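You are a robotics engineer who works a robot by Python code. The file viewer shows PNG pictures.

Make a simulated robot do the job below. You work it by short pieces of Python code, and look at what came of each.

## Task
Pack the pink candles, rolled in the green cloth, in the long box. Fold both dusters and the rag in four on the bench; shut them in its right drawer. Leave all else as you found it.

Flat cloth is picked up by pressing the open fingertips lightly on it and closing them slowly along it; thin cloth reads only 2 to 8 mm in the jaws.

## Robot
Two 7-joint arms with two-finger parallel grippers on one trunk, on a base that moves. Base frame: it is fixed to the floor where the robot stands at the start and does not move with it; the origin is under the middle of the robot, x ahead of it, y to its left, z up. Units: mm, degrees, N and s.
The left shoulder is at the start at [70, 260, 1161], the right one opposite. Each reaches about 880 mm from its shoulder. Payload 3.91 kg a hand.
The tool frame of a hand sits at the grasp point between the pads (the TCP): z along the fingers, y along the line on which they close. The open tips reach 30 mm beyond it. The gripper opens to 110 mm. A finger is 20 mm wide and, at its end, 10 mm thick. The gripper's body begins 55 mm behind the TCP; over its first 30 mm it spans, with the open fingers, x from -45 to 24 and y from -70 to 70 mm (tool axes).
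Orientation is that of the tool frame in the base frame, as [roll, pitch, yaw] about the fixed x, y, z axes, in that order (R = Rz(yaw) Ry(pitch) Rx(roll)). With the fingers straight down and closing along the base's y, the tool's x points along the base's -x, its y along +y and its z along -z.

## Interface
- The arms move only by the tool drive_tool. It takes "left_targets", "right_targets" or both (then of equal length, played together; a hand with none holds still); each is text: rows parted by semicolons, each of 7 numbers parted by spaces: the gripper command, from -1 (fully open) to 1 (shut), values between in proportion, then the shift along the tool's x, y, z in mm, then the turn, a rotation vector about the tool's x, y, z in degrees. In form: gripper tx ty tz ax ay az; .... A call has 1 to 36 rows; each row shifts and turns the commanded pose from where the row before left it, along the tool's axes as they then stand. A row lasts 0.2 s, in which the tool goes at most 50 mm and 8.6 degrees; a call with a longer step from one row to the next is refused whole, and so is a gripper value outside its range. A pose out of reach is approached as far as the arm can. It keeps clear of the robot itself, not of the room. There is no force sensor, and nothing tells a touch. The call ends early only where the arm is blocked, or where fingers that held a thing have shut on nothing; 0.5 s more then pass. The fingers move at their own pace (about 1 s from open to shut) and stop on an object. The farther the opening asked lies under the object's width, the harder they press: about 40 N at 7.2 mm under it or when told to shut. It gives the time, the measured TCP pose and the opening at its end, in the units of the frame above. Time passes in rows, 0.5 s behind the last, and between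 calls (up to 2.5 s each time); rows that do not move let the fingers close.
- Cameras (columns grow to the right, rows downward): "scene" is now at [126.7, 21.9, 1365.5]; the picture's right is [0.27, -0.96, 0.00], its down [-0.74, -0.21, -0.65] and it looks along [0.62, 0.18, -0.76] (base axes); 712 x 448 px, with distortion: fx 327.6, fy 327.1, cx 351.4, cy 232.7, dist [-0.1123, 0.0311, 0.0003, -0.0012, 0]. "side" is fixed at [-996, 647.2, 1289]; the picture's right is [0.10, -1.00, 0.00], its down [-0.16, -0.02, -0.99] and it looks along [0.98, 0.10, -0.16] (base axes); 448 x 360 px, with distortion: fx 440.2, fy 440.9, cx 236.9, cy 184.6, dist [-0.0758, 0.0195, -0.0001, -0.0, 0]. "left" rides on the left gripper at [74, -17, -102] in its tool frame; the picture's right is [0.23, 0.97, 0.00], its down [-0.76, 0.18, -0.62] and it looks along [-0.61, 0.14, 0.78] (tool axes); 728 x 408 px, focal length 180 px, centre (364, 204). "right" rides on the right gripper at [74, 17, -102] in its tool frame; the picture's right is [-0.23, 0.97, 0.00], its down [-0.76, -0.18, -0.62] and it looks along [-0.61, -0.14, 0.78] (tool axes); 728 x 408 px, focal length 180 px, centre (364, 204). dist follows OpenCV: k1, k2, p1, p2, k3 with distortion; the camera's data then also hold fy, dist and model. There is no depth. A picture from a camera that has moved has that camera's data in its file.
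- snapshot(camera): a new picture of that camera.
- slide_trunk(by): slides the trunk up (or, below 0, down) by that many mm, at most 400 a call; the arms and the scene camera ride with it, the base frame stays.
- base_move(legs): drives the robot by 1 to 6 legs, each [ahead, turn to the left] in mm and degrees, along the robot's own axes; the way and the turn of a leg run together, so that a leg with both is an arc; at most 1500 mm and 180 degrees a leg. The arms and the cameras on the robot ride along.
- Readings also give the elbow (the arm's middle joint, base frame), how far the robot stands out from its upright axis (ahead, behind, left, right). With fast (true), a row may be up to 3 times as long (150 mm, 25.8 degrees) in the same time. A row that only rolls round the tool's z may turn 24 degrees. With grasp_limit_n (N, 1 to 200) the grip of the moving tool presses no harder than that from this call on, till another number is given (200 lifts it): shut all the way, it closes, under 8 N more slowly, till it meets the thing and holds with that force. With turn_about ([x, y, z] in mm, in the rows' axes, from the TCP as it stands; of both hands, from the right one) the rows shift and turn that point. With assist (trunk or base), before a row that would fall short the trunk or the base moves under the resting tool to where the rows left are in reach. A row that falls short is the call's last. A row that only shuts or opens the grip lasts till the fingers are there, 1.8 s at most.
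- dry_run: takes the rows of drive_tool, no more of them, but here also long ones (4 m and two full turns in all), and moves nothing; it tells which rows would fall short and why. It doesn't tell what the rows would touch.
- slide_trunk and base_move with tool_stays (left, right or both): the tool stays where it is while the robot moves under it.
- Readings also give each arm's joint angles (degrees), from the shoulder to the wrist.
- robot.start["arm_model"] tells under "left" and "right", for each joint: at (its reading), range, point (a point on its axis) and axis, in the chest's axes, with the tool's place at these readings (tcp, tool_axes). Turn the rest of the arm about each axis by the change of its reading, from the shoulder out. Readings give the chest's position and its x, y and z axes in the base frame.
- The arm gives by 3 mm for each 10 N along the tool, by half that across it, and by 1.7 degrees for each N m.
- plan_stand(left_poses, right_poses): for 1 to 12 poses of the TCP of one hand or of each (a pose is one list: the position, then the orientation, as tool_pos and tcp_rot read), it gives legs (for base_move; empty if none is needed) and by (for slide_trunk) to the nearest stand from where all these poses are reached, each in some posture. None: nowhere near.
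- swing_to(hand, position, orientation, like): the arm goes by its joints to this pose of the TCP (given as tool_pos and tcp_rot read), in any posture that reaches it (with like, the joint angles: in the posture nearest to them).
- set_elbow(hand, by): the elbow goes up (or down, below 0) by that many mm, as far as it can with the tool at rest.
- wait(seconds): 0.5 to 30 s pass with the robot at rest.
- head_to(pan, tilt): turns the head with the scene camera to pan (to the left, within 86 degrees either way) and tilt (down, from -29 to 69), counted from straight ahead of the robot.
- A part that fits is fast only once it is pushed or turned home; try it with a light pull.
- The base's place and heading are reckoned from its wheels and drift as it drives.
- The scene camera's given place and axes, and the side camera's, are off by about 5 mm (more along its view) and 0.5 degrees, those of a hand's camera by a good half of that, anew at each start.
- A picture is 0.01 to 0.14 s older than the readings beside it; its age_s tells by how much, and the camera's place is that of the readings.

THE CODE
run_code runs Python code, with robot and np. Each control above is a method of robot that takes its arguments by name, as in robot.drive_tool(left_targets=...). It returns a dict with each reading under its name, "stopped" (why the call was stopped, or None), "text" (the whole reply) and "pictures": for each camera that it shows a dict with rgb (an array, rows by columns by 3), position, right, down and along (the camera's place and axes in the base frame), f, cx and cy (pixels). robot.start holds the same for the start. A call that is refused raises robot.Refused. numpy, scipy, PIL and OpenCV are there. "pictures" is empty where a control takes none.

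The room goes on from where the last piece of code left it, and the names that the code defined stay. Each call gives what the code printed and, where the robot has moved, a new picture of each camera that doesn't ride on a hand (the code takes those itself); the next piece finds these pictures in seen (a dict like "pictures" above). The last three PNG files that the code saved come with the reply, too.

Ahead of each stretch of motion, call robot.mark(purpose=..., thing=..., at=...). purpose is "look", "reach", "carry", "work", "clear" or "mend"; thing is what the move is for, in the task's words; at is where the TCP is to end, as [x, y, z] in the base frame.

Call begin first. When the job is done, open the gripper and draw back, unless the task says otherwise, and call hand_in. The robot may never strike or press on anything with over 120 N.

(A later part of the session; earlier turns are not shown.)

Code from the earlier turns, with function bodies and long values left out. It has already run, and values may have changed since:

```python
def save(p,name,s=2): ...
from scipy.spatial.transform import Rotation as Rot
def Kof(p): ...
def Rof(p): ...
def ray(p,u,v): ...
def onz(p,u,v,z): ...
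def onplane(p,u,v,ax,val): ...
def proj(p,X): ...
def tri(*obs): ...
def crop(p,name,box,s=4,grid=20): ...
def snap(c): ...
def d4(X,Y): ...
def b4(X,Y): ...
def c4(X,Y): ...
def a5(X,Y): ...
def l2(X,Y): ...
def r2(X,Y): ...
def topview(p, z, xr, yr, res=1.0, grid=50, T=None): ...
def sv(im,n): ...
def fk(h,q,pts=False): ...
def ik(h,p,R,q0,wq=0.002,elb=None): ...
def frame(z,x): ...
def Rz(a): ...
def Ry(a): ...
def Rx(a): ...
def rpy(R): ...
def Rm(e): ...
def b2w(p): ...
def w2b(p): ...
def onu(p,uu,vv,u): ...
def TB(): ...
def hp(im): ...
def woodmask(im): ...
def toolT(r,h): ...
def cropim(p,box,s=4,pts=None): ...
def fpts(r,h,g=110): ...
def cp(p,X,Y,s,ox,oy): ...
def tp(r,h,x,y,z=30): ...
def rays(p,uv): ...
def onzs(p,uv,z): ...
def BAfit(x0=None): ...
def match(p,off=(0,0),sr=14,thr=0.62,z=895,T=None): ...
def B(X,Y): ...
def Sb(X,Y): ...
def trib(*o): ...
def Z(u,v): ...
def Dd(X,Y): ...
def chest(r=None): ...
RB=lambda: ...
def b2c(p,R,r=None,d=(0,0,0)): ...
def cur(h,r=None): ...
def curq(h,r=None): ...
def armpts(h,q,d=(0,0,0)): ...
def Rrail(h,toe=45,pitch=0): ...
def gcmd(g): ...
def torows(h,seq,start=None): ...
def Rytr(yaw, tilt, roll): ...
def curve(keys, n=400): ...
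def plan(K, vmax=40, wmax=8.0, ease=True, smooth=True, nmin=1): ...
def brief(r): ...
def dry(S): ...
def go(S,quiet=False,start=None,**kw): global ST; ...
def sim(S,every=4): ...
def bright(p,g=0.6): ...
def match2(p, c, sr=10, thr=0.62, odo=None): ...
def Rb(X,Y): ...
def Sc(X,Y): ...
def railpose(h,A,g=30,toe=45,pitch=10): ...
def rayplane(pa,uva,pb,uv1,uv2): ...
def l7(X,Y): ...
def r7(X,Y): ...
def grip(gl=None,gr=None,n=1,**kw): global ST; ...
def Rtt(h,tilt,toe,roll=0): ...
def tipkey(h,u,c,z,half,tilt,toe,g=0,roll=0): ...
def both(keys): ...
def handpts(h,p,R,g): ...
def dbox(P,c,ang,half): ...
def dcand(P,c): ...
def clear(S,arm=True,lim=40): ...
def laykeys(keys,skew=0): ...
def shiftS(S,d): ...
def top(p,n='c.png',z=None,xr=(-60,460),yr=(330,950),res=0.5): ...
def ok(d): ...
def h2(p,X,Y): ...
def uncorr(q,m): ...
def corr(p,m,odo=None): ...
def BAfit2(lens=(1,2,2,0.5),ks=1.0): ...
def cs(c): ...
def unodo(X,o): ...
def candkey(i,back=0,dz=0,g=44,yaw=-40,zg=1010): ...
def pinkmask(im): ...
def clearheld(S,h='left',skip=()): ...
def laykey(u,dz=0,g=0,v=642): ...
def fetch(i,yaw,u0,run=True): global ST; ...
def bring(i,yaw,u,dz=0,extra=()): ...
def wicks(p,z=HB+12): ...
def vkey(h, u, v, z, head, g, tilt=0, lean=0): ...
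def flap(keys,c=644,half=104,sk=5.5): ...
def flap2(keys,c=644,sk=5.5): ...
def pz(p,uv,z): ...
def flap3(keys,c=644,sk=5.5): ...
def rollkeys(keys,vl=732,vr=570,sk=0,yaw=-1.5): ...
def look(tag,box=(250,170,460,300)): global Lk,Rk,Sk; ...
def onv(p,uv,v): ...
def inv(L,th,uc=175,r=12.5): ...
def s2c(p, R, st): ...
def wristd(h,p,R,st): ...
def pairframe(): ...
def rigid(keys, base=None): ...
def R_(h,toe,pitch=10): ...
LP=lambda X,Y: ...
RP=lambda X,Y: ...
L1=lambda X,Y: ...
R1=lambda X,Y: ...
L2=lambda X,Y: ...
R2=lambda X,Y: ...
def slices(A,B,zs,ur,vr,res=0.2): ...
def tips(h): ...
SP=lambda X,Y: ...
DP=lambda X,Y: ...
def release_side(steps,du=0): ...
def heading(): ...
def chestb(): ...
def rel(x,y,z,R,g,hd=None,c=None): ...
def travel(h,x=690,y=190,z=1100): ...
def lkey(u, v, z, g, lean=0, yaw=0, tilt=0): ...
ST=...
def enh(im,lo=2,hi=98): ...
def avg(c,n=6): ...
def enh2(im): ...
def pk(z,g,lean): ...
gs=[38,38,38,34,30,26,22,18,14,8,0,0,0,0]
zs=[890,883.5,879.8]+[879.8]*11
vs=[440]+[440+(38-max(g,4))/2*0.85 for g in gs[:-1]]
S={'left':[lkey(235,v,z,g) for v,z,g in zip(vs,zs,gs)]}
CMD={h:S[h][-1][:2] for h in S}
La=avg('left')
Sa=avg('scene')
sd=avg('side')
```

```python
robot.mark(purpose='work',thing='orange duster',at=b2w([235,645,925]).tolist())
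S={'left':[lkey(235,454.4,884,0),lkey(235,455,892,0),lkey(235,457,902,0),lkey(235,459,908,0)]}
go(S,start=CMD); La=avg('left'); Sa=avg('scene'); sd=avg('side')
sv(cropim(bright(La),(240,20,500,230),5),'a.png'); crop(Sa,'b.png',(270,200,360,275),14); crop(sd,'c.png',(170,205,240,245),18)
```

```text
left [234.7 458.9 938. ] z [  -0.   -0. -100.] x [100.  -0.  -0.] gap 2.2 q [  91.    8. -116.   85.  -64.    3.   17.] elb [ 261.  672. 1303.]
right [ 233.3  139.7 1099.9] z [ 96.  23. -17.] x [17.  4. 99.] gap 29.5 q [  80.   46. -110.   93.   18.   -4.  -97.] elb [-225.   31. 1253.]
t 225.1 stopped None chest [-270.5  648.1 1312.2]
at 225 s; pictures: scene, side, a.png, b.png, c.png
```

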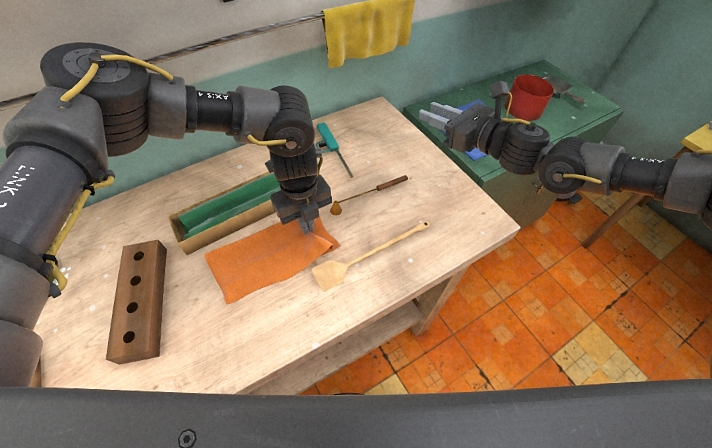

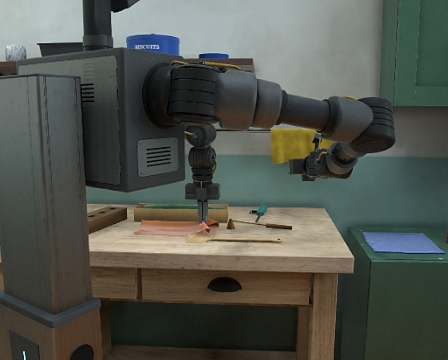

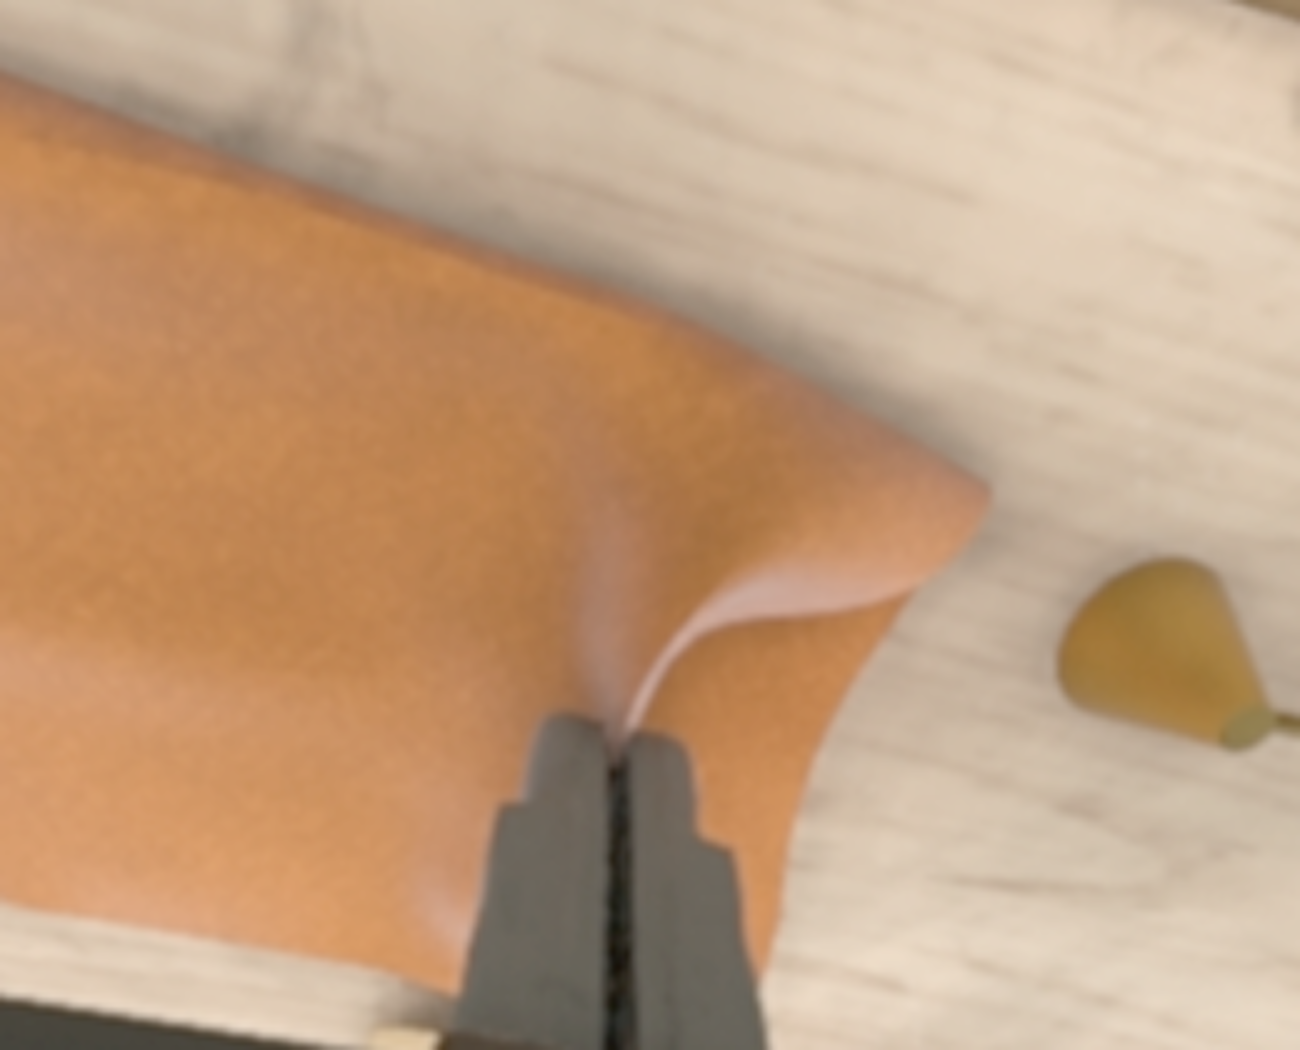

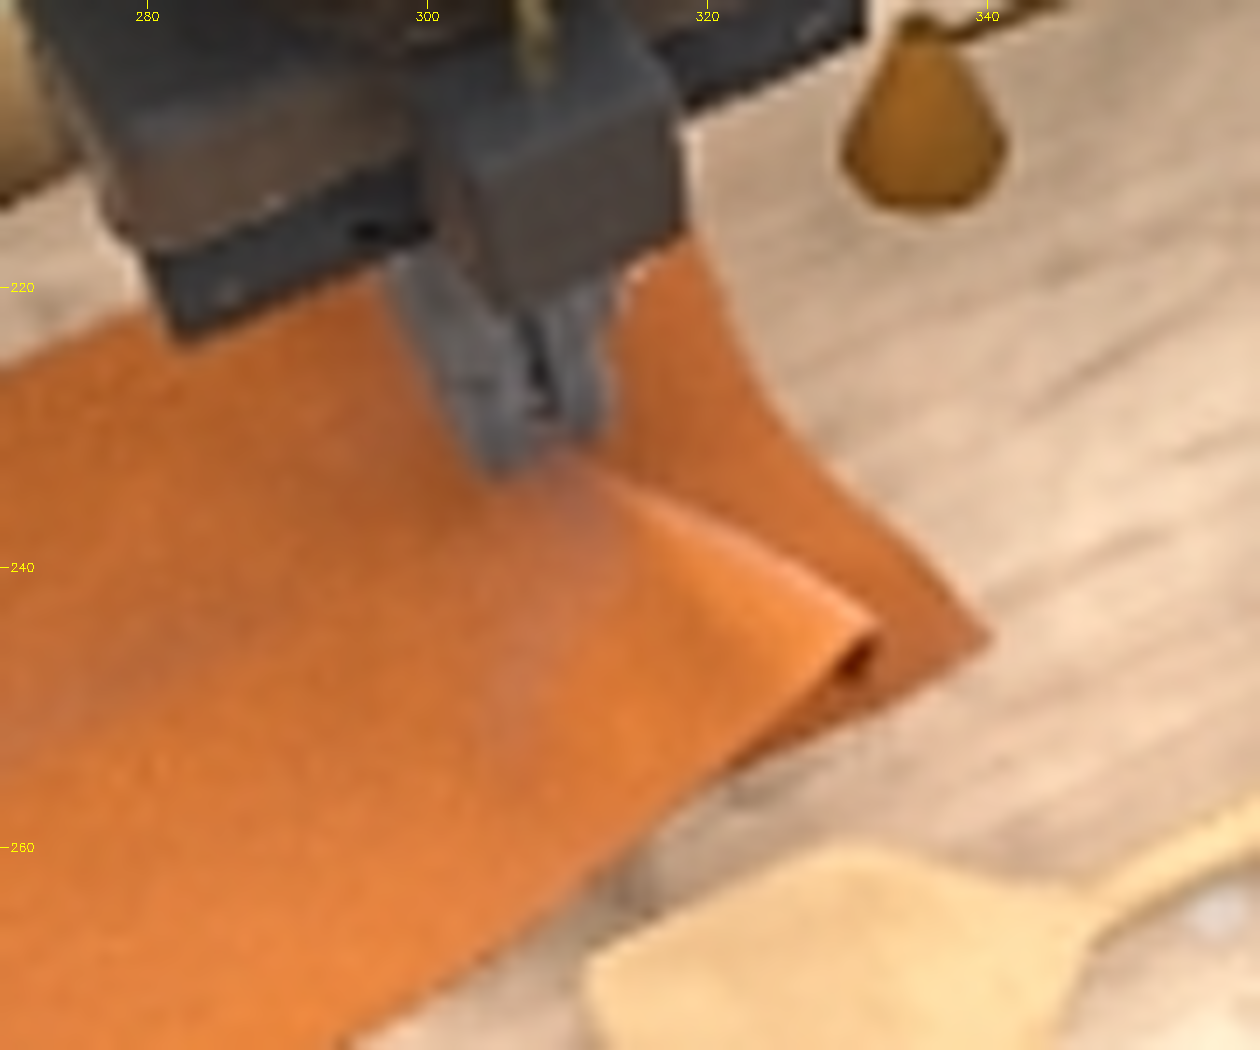

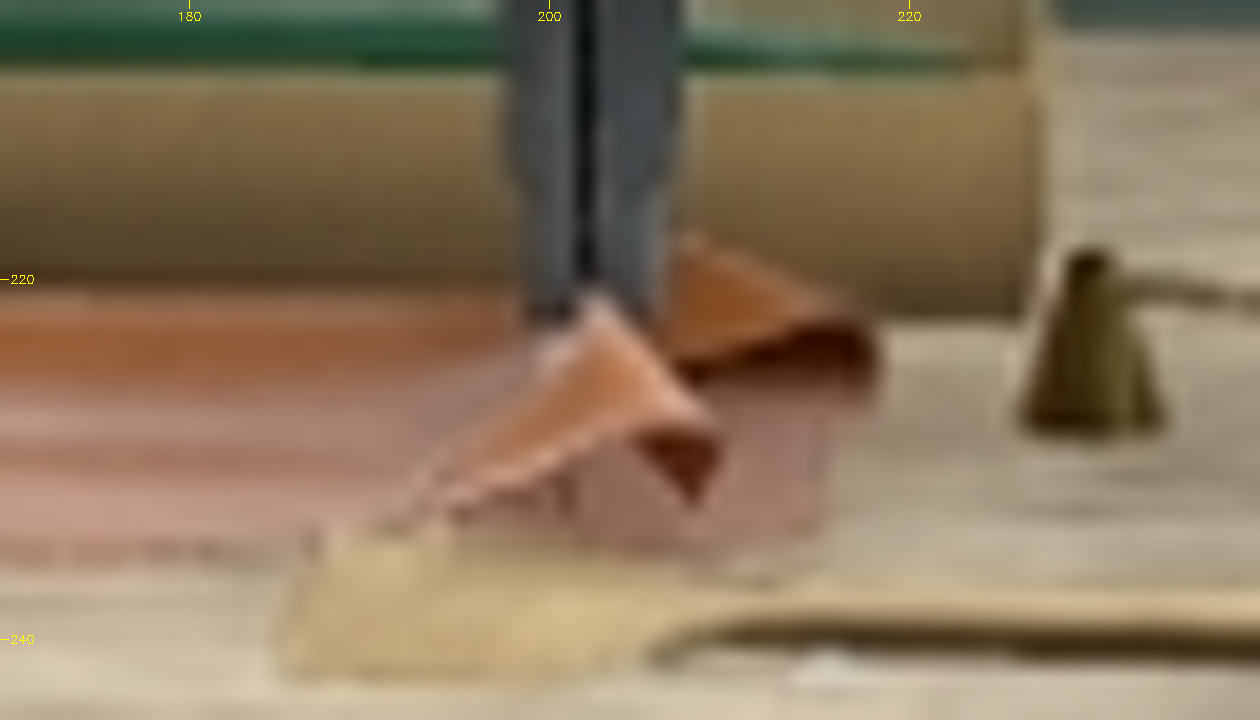

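```python
top(Sa,'b.png',z=881,xr=(120,340),yr=(350,720),res=0.27); top(La,'a.png',z=881,xr=(120,340),yr=(330,630),res=0.25)
Ra=avg('right'); sv(cropim(Ra,(0,100,400,408),3),'c.png')
```

```text
at 225 s; pictures: b.png, a.png, c.png
```

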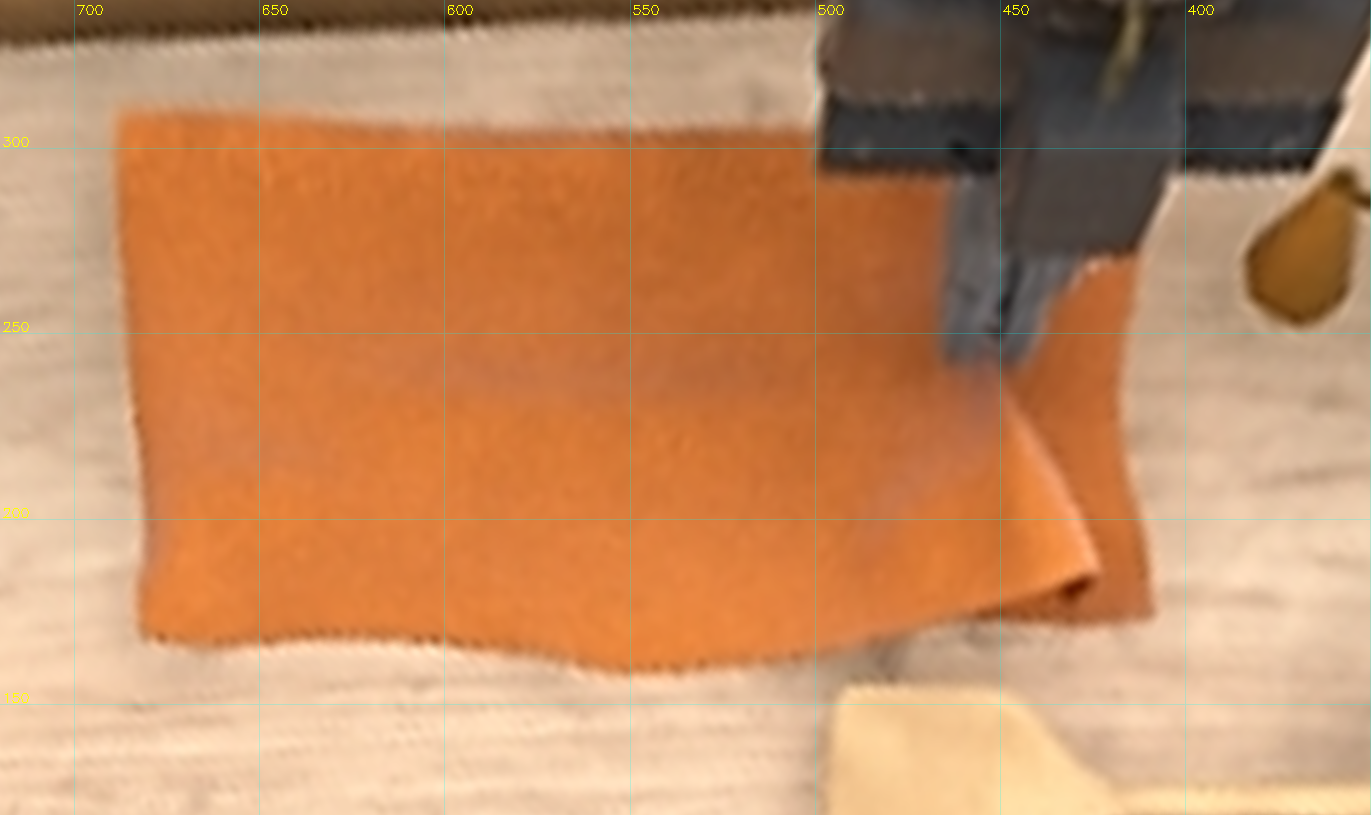

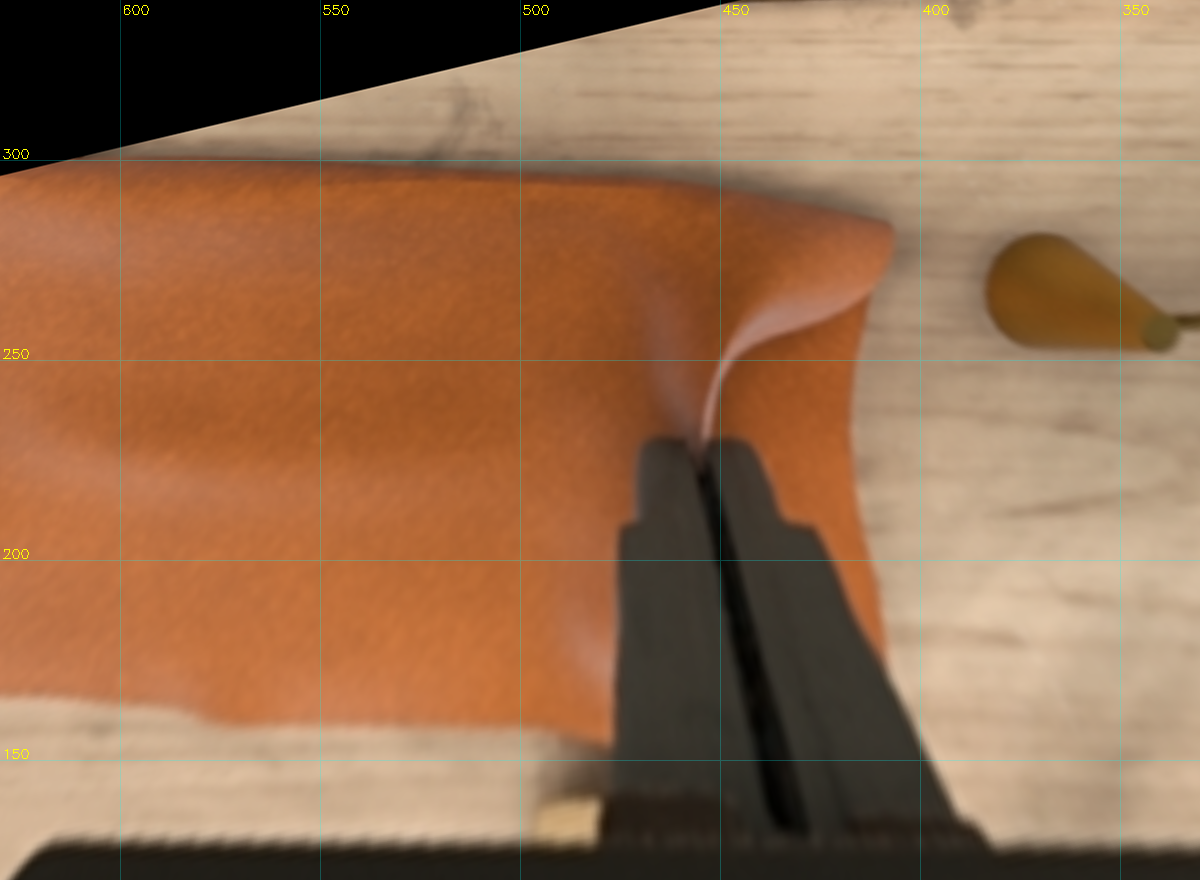

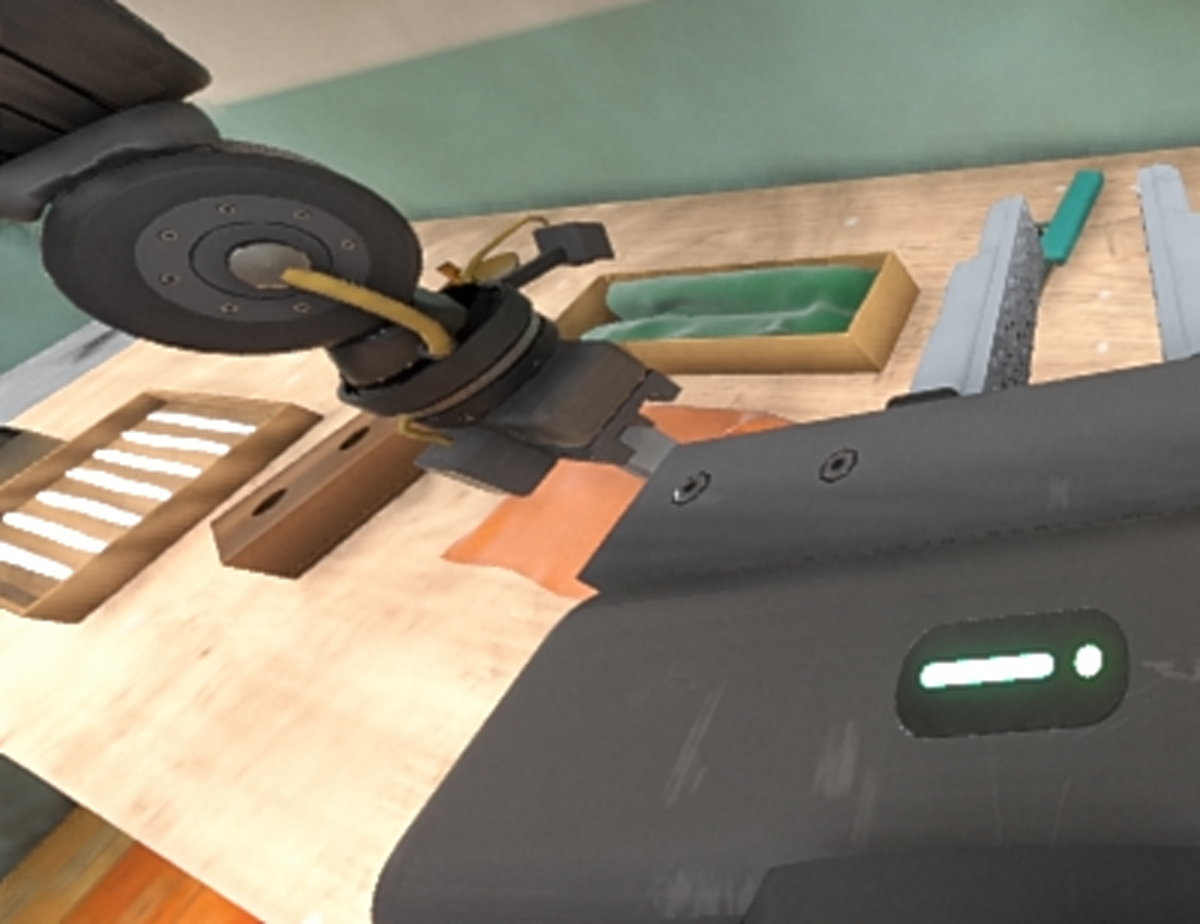

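```python
robot.mark(purpose='mend',thing='orange duster',at=b2w([235,458,911]).tolist())
VI=459.5
def pk(z,g,lean,ge=None): return lkey(234,VI-max(g if ge is None else ge,3)/2,z,g,lean)
S={'left':[lkey(235,458,898,0),lkey(234,457,889,0,-1),pk(888,12,-2,3),pk(888,25,-2,12),pk(888,36,-2,25),pk(888,36,-2.1),pk(887,36,-2.1)]}
go(S); La=avg('left'); Sa=avg('scene'); sd=avg('side')
sv(cropim(bright(La),(240,20,500,230),5),'a.png'); crop(Sa,'b.png',(270,200,360,275),14);  top(La,'c.png',z=881,xr=(160,320),yr=(370,530),res=0.16)
```

```text
left [233.7 440.7 916.5] z [   0.    3. -100.] x [100.  -0.   0.] gap 35.6 q [  88.    3. -117.   77.  -65.    5.   15.] elb [ 244.  643. 1286.]
right [ 233.1  139.7 1099.8] z [ 96.  23. -17.] x [17.  4. 99.] gap 29.5 q [  80.   46. -110.   93.   18.   -4.  -98.] elb [-225.   31. 1253.]
t 226.8 stopped None chest [-270.6  648.1 1312.2]
at 227 s; pictures: scene, side, a.png, b.png, c.png
```

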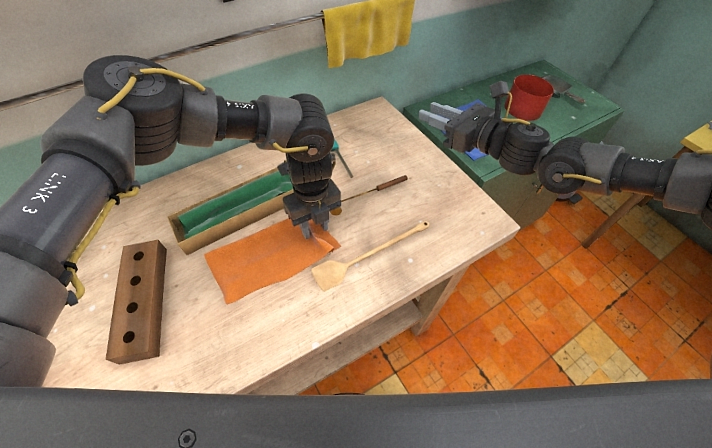

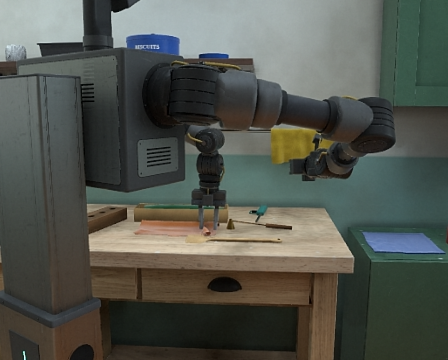

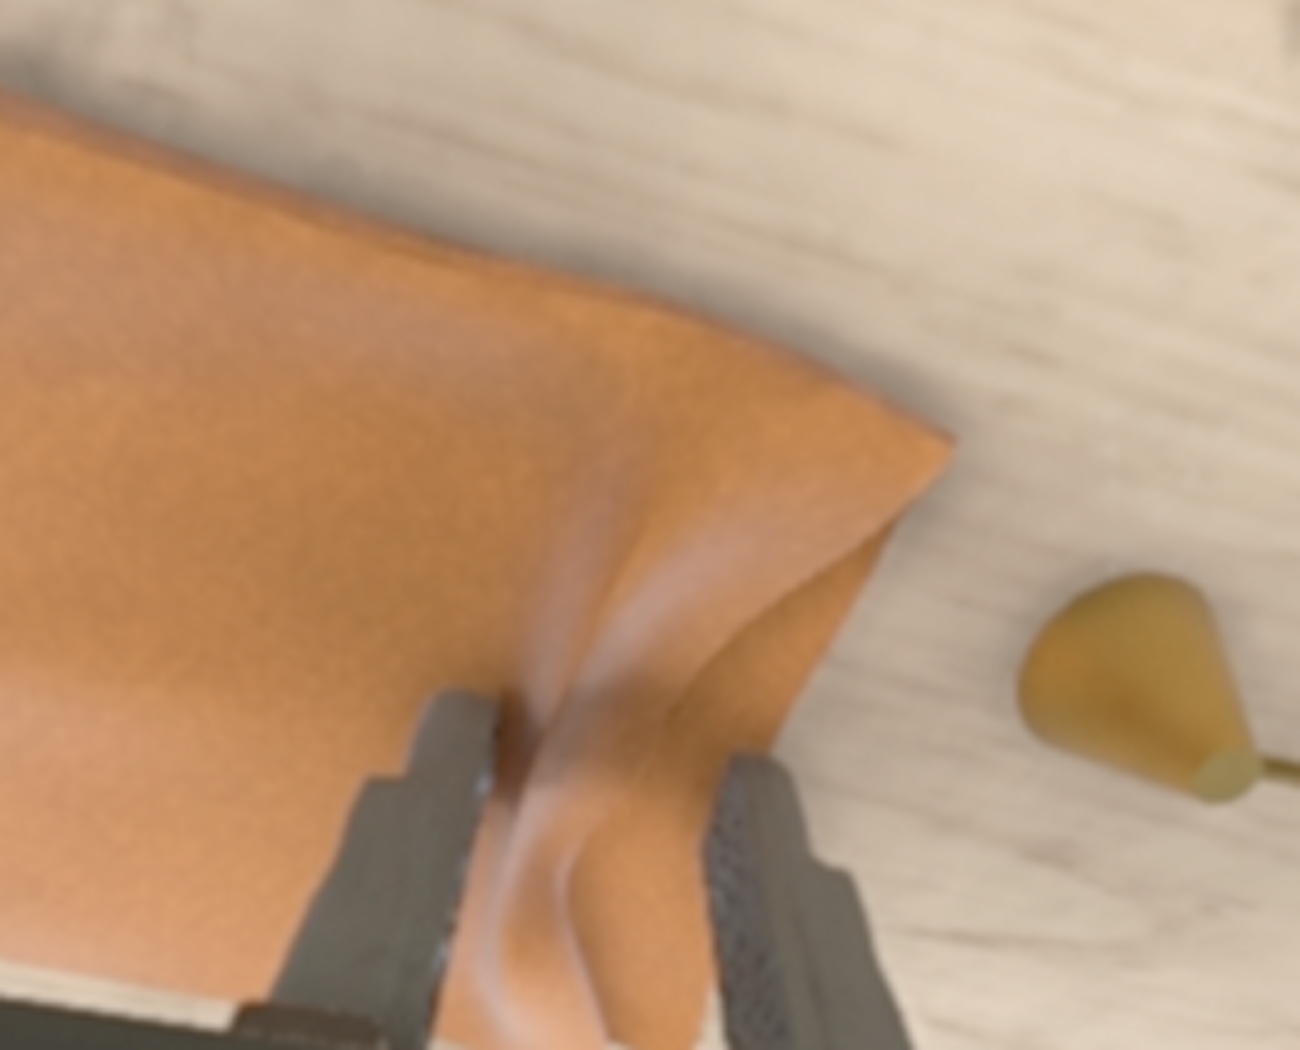

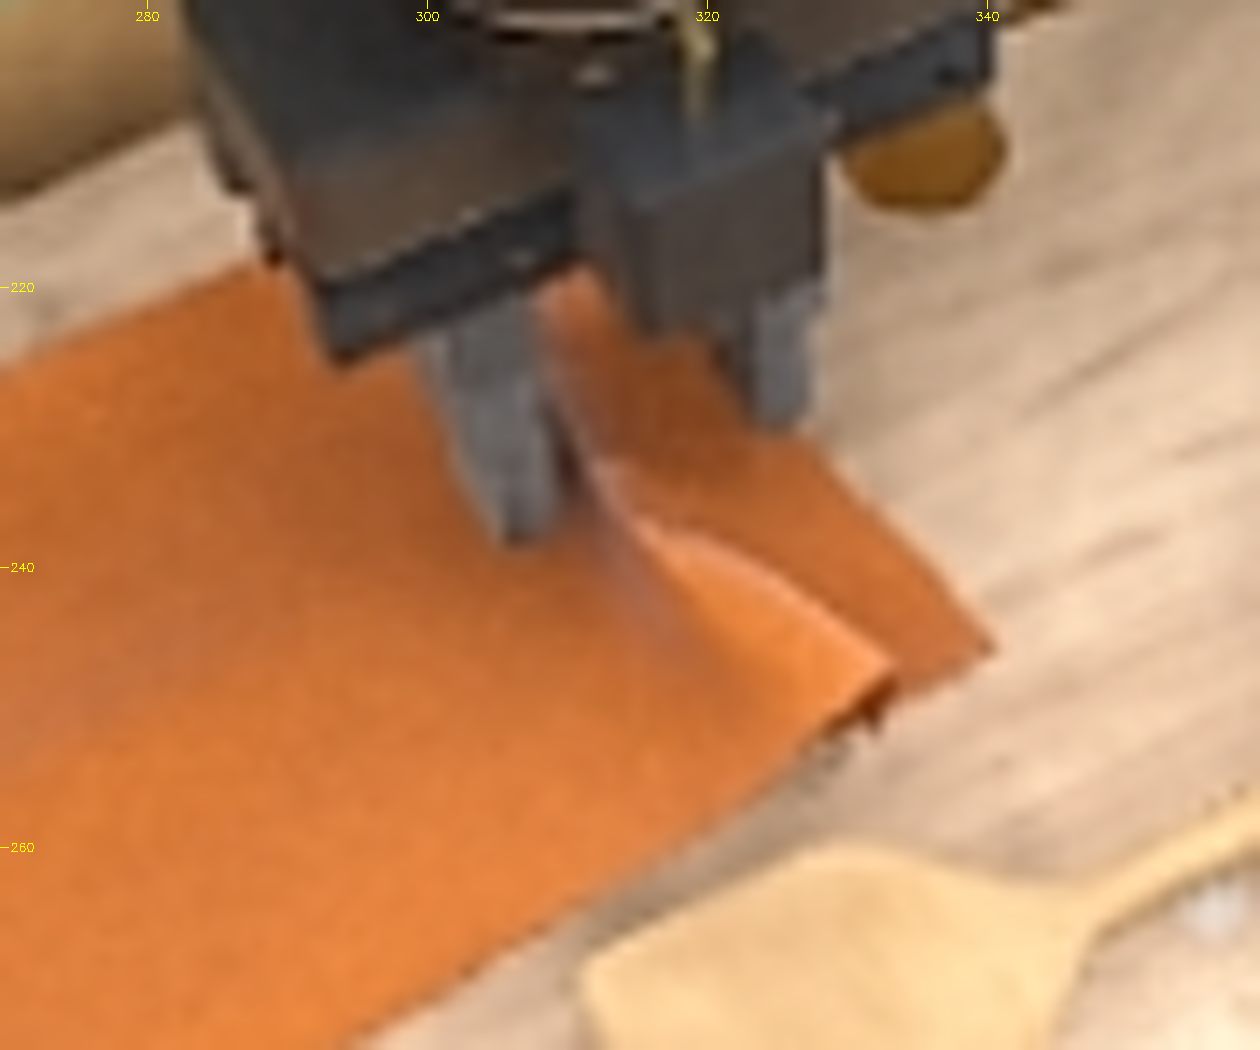

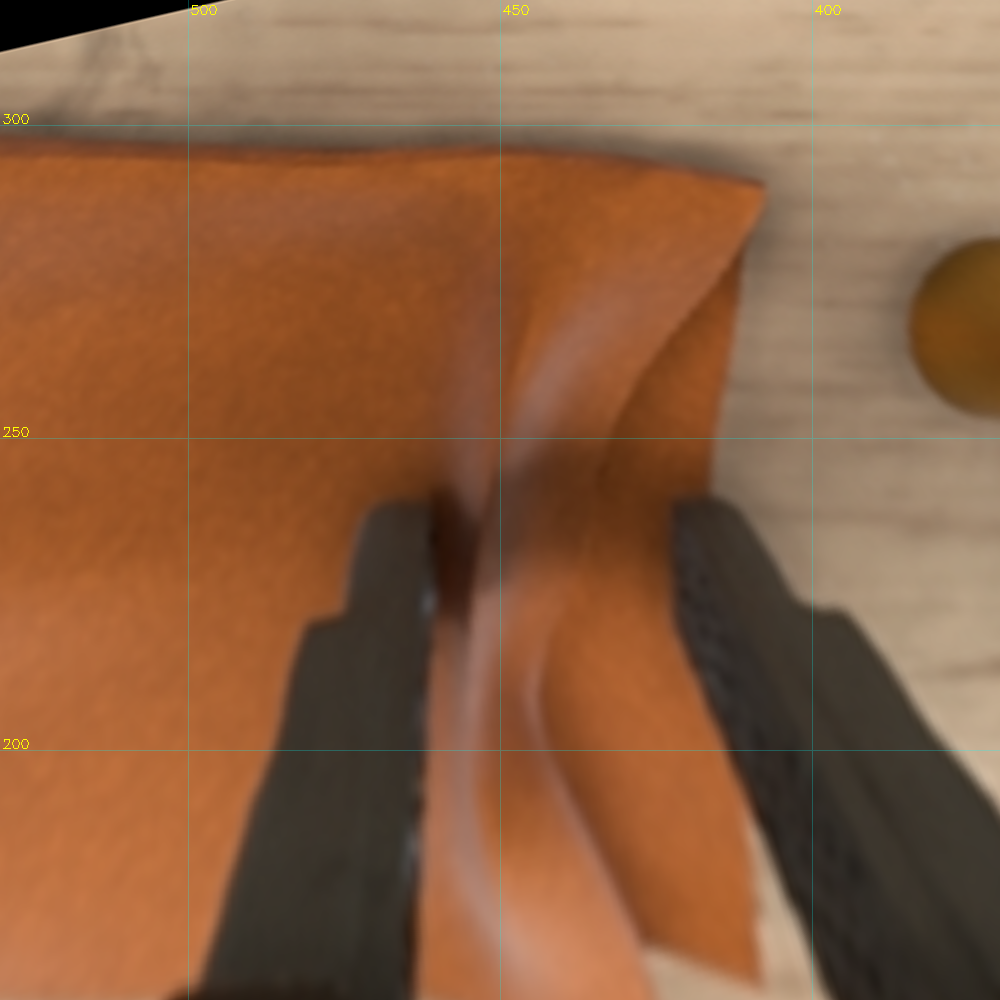

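```python
S={'left':[pk(882.5,36,-2.1),pk(879,36,-2.1),pk(876.6,36,-2.1)]}
go(S,quiet=True); CMD={h:S[h][-1][:2] for h in S}
def dev(h):
    p,R=cur(h); p0,R0=CMD[h]; print(h,'dpos',(p-p0).round(1),'drot(bench axes)',np.degrees(Rot.from_matrix(R@R0.T).as_rotvec()).round(2),'tip',(p+30*R[:,2]).round(1),'gap',ST[h+'_finger_gap'])
dev('left')
gs=[32,28,24,20,16,12]; ls=[-2.2,-2.4,-2.7,-3,-3.4,-4]; ge=[35,31,27,23,19,15]
S={'left':[pk(876.6,g,l,e) for g,l,e in zip(gs,ls,ge)]+[pk(876.6,12,-4)]}
go(S,quiet=True,start=CMD); CMD={h:S[h][-1][:2] for h in S}; dev('left'); La=avg('left'); Sa=avg('scene')
sv(cropim(bright(La),(240,20,500,230),5),'a.png'); crop(Sa,'b.png',(270,200,360,275),14);  top(La,'c.png',z=881,xr=(160,320),yr=(370,530),res=0.16)
```

```text
left dpos [ 0.5 -0.3  5.5] drot(bench axes) [-0.1 -0.4  0.4] tip [234.7 441.2 882.1] gap 35.6
left dpos [ 0.3 -2.3  5.6] drot(bench axes) [-0.4 -0.2  0.4] tip [234.3 451.  882.2] gap 13.0
at 229 s; pictures: scene, side, a.png, b.png, c.png
```

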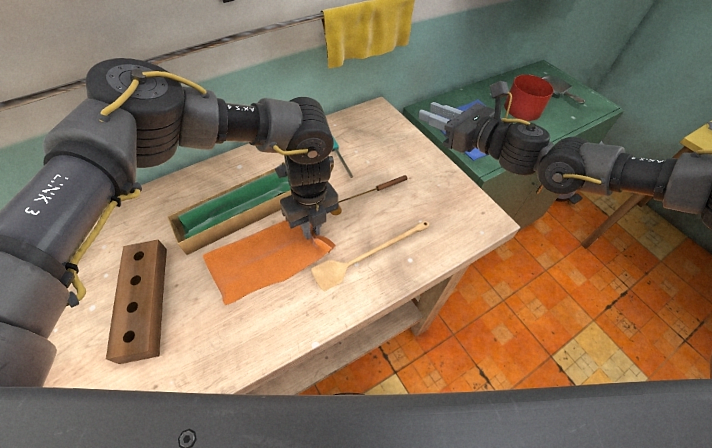

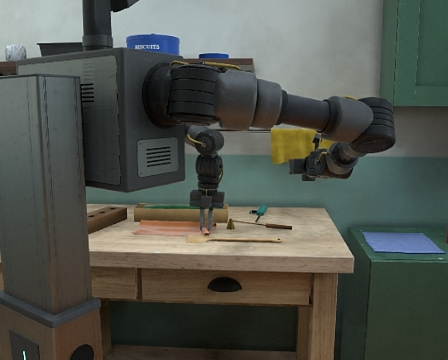

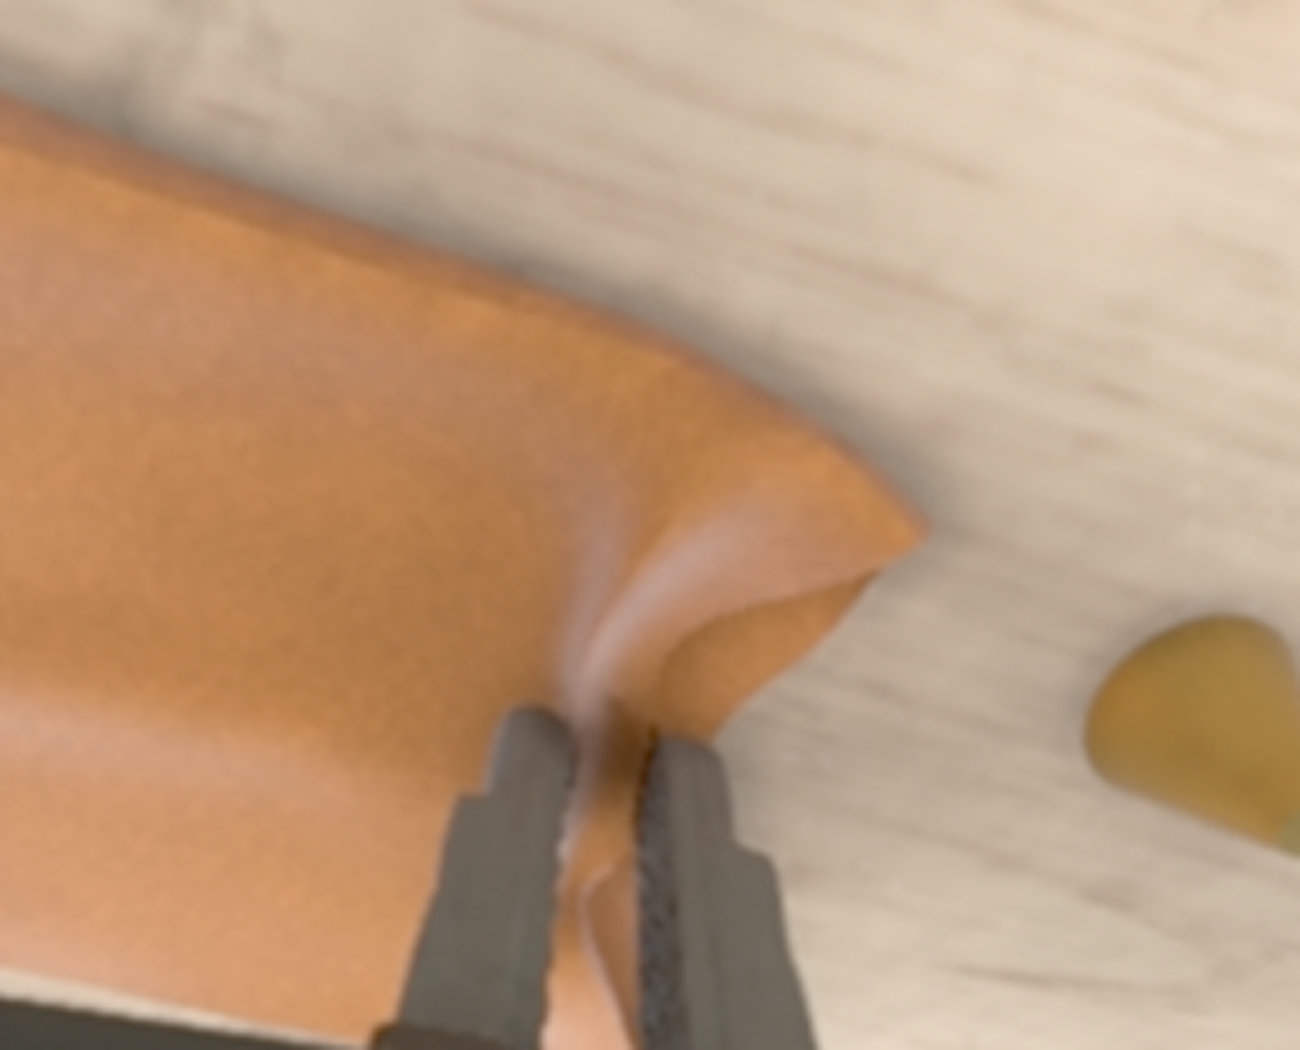

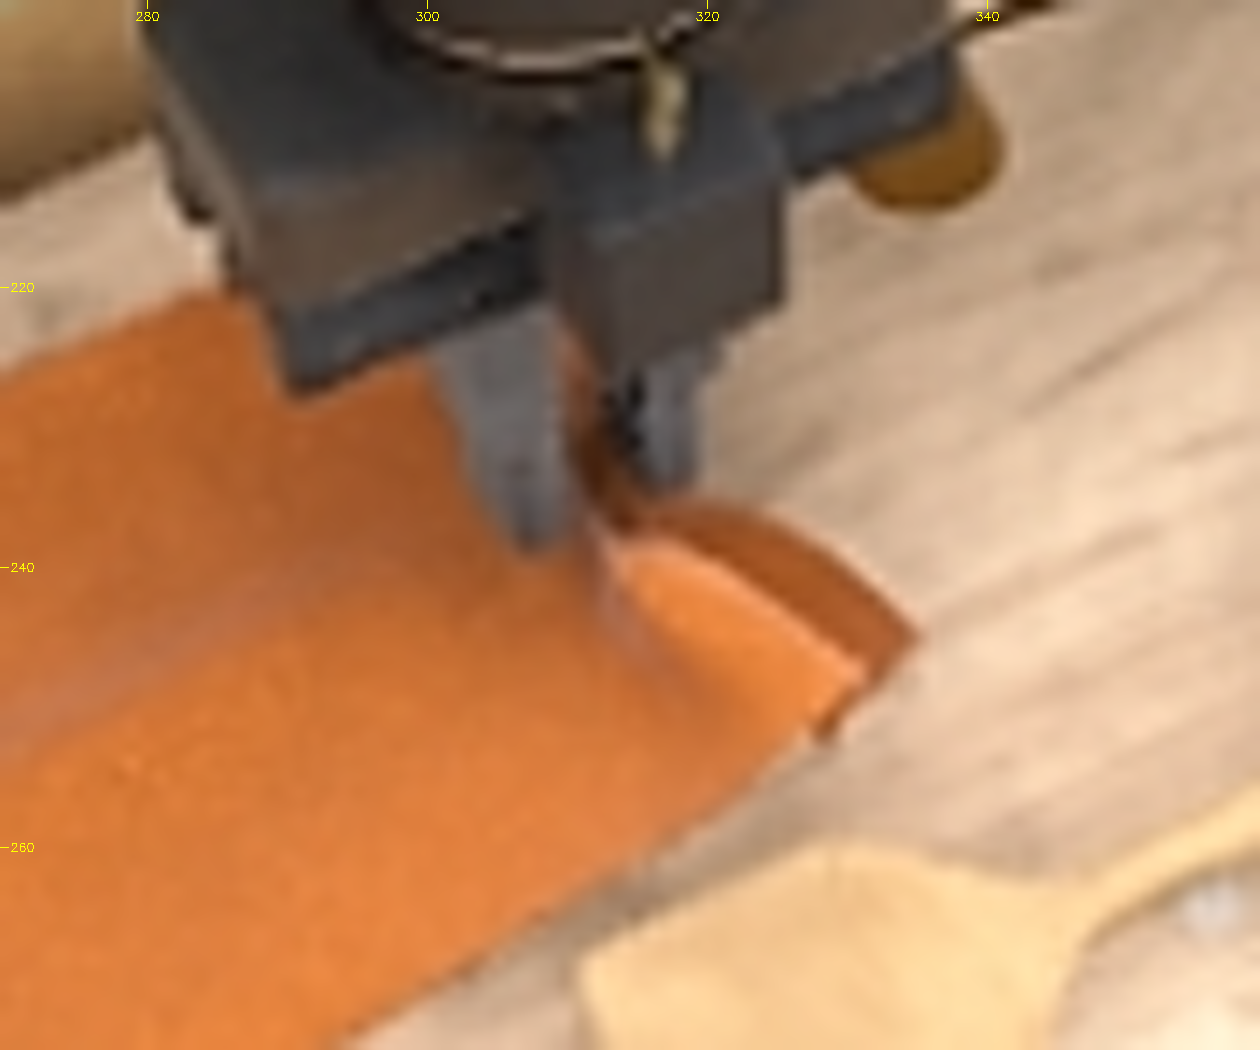

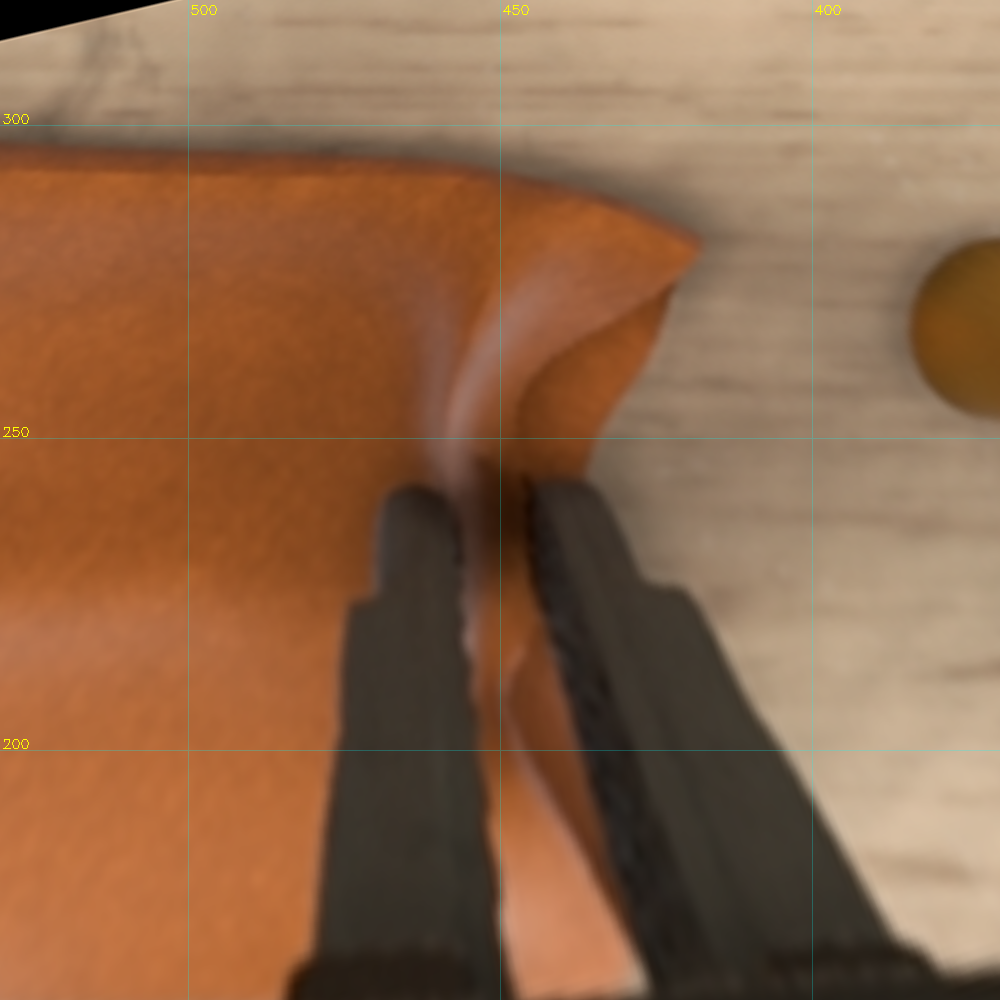

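```python
S={'left':[pk(877,6,-4.5,9),pk(877.5,0,-4.5,5),pk(878,0,-4.5,4),pk(878.5,0,-4.5,4),pk(879,0,-4.5,4)]}
go(S,quiet=True,start=CMD); CMD={h:S[h][-1][:2] for h in S}; dev('left')
robot.mark(purpose='work',thing='orange duster',at=b2w([235,645,925]).tolist())
S={'left':[lkey(234,457,884,0,-4),lkey(234,457.5,893,0,-2),lkey(234,459,904,0,0),lkey(234,461,912,0,1)]}
go(S,start=CMD); La=avg('left'); Sa=avg('scene'); sd=avg('side')
sv(cropim(bright(La),(240,20,500,230),5),'a.png'); crop(Sa,'b.png',(270,200,360,275),14); crop(sd,'c.png',(170,205,240,245),18)
```

```text
left dpos [ 0.2 -1.4  3.4] drot(bench axes) [-0.1 -0.2  0.3] tip [234.3 456.1 882.4] gap 10.8
left [234.3 461.2 942.9] z [   0.   -1. -100.] x [100.   1.  -0.] gap 10.8 q [  92.    9. -116.   87.  -64.    3.   19.] elb [ 262.  675. 1308.]
right [ 233.1  139.6 1100. ] z [ 96.  23. -17.] x [17.  4. 99.] gap 29.5 q [  80.   46. -110.   93.   18.   -4.  -97.] elb [-225.   30. 1253.]
t 231.7 stopped None chest [-270.6  648.  1311.4]
at 232 s; pictures: scene, side, a.png, b.png, c.png
```

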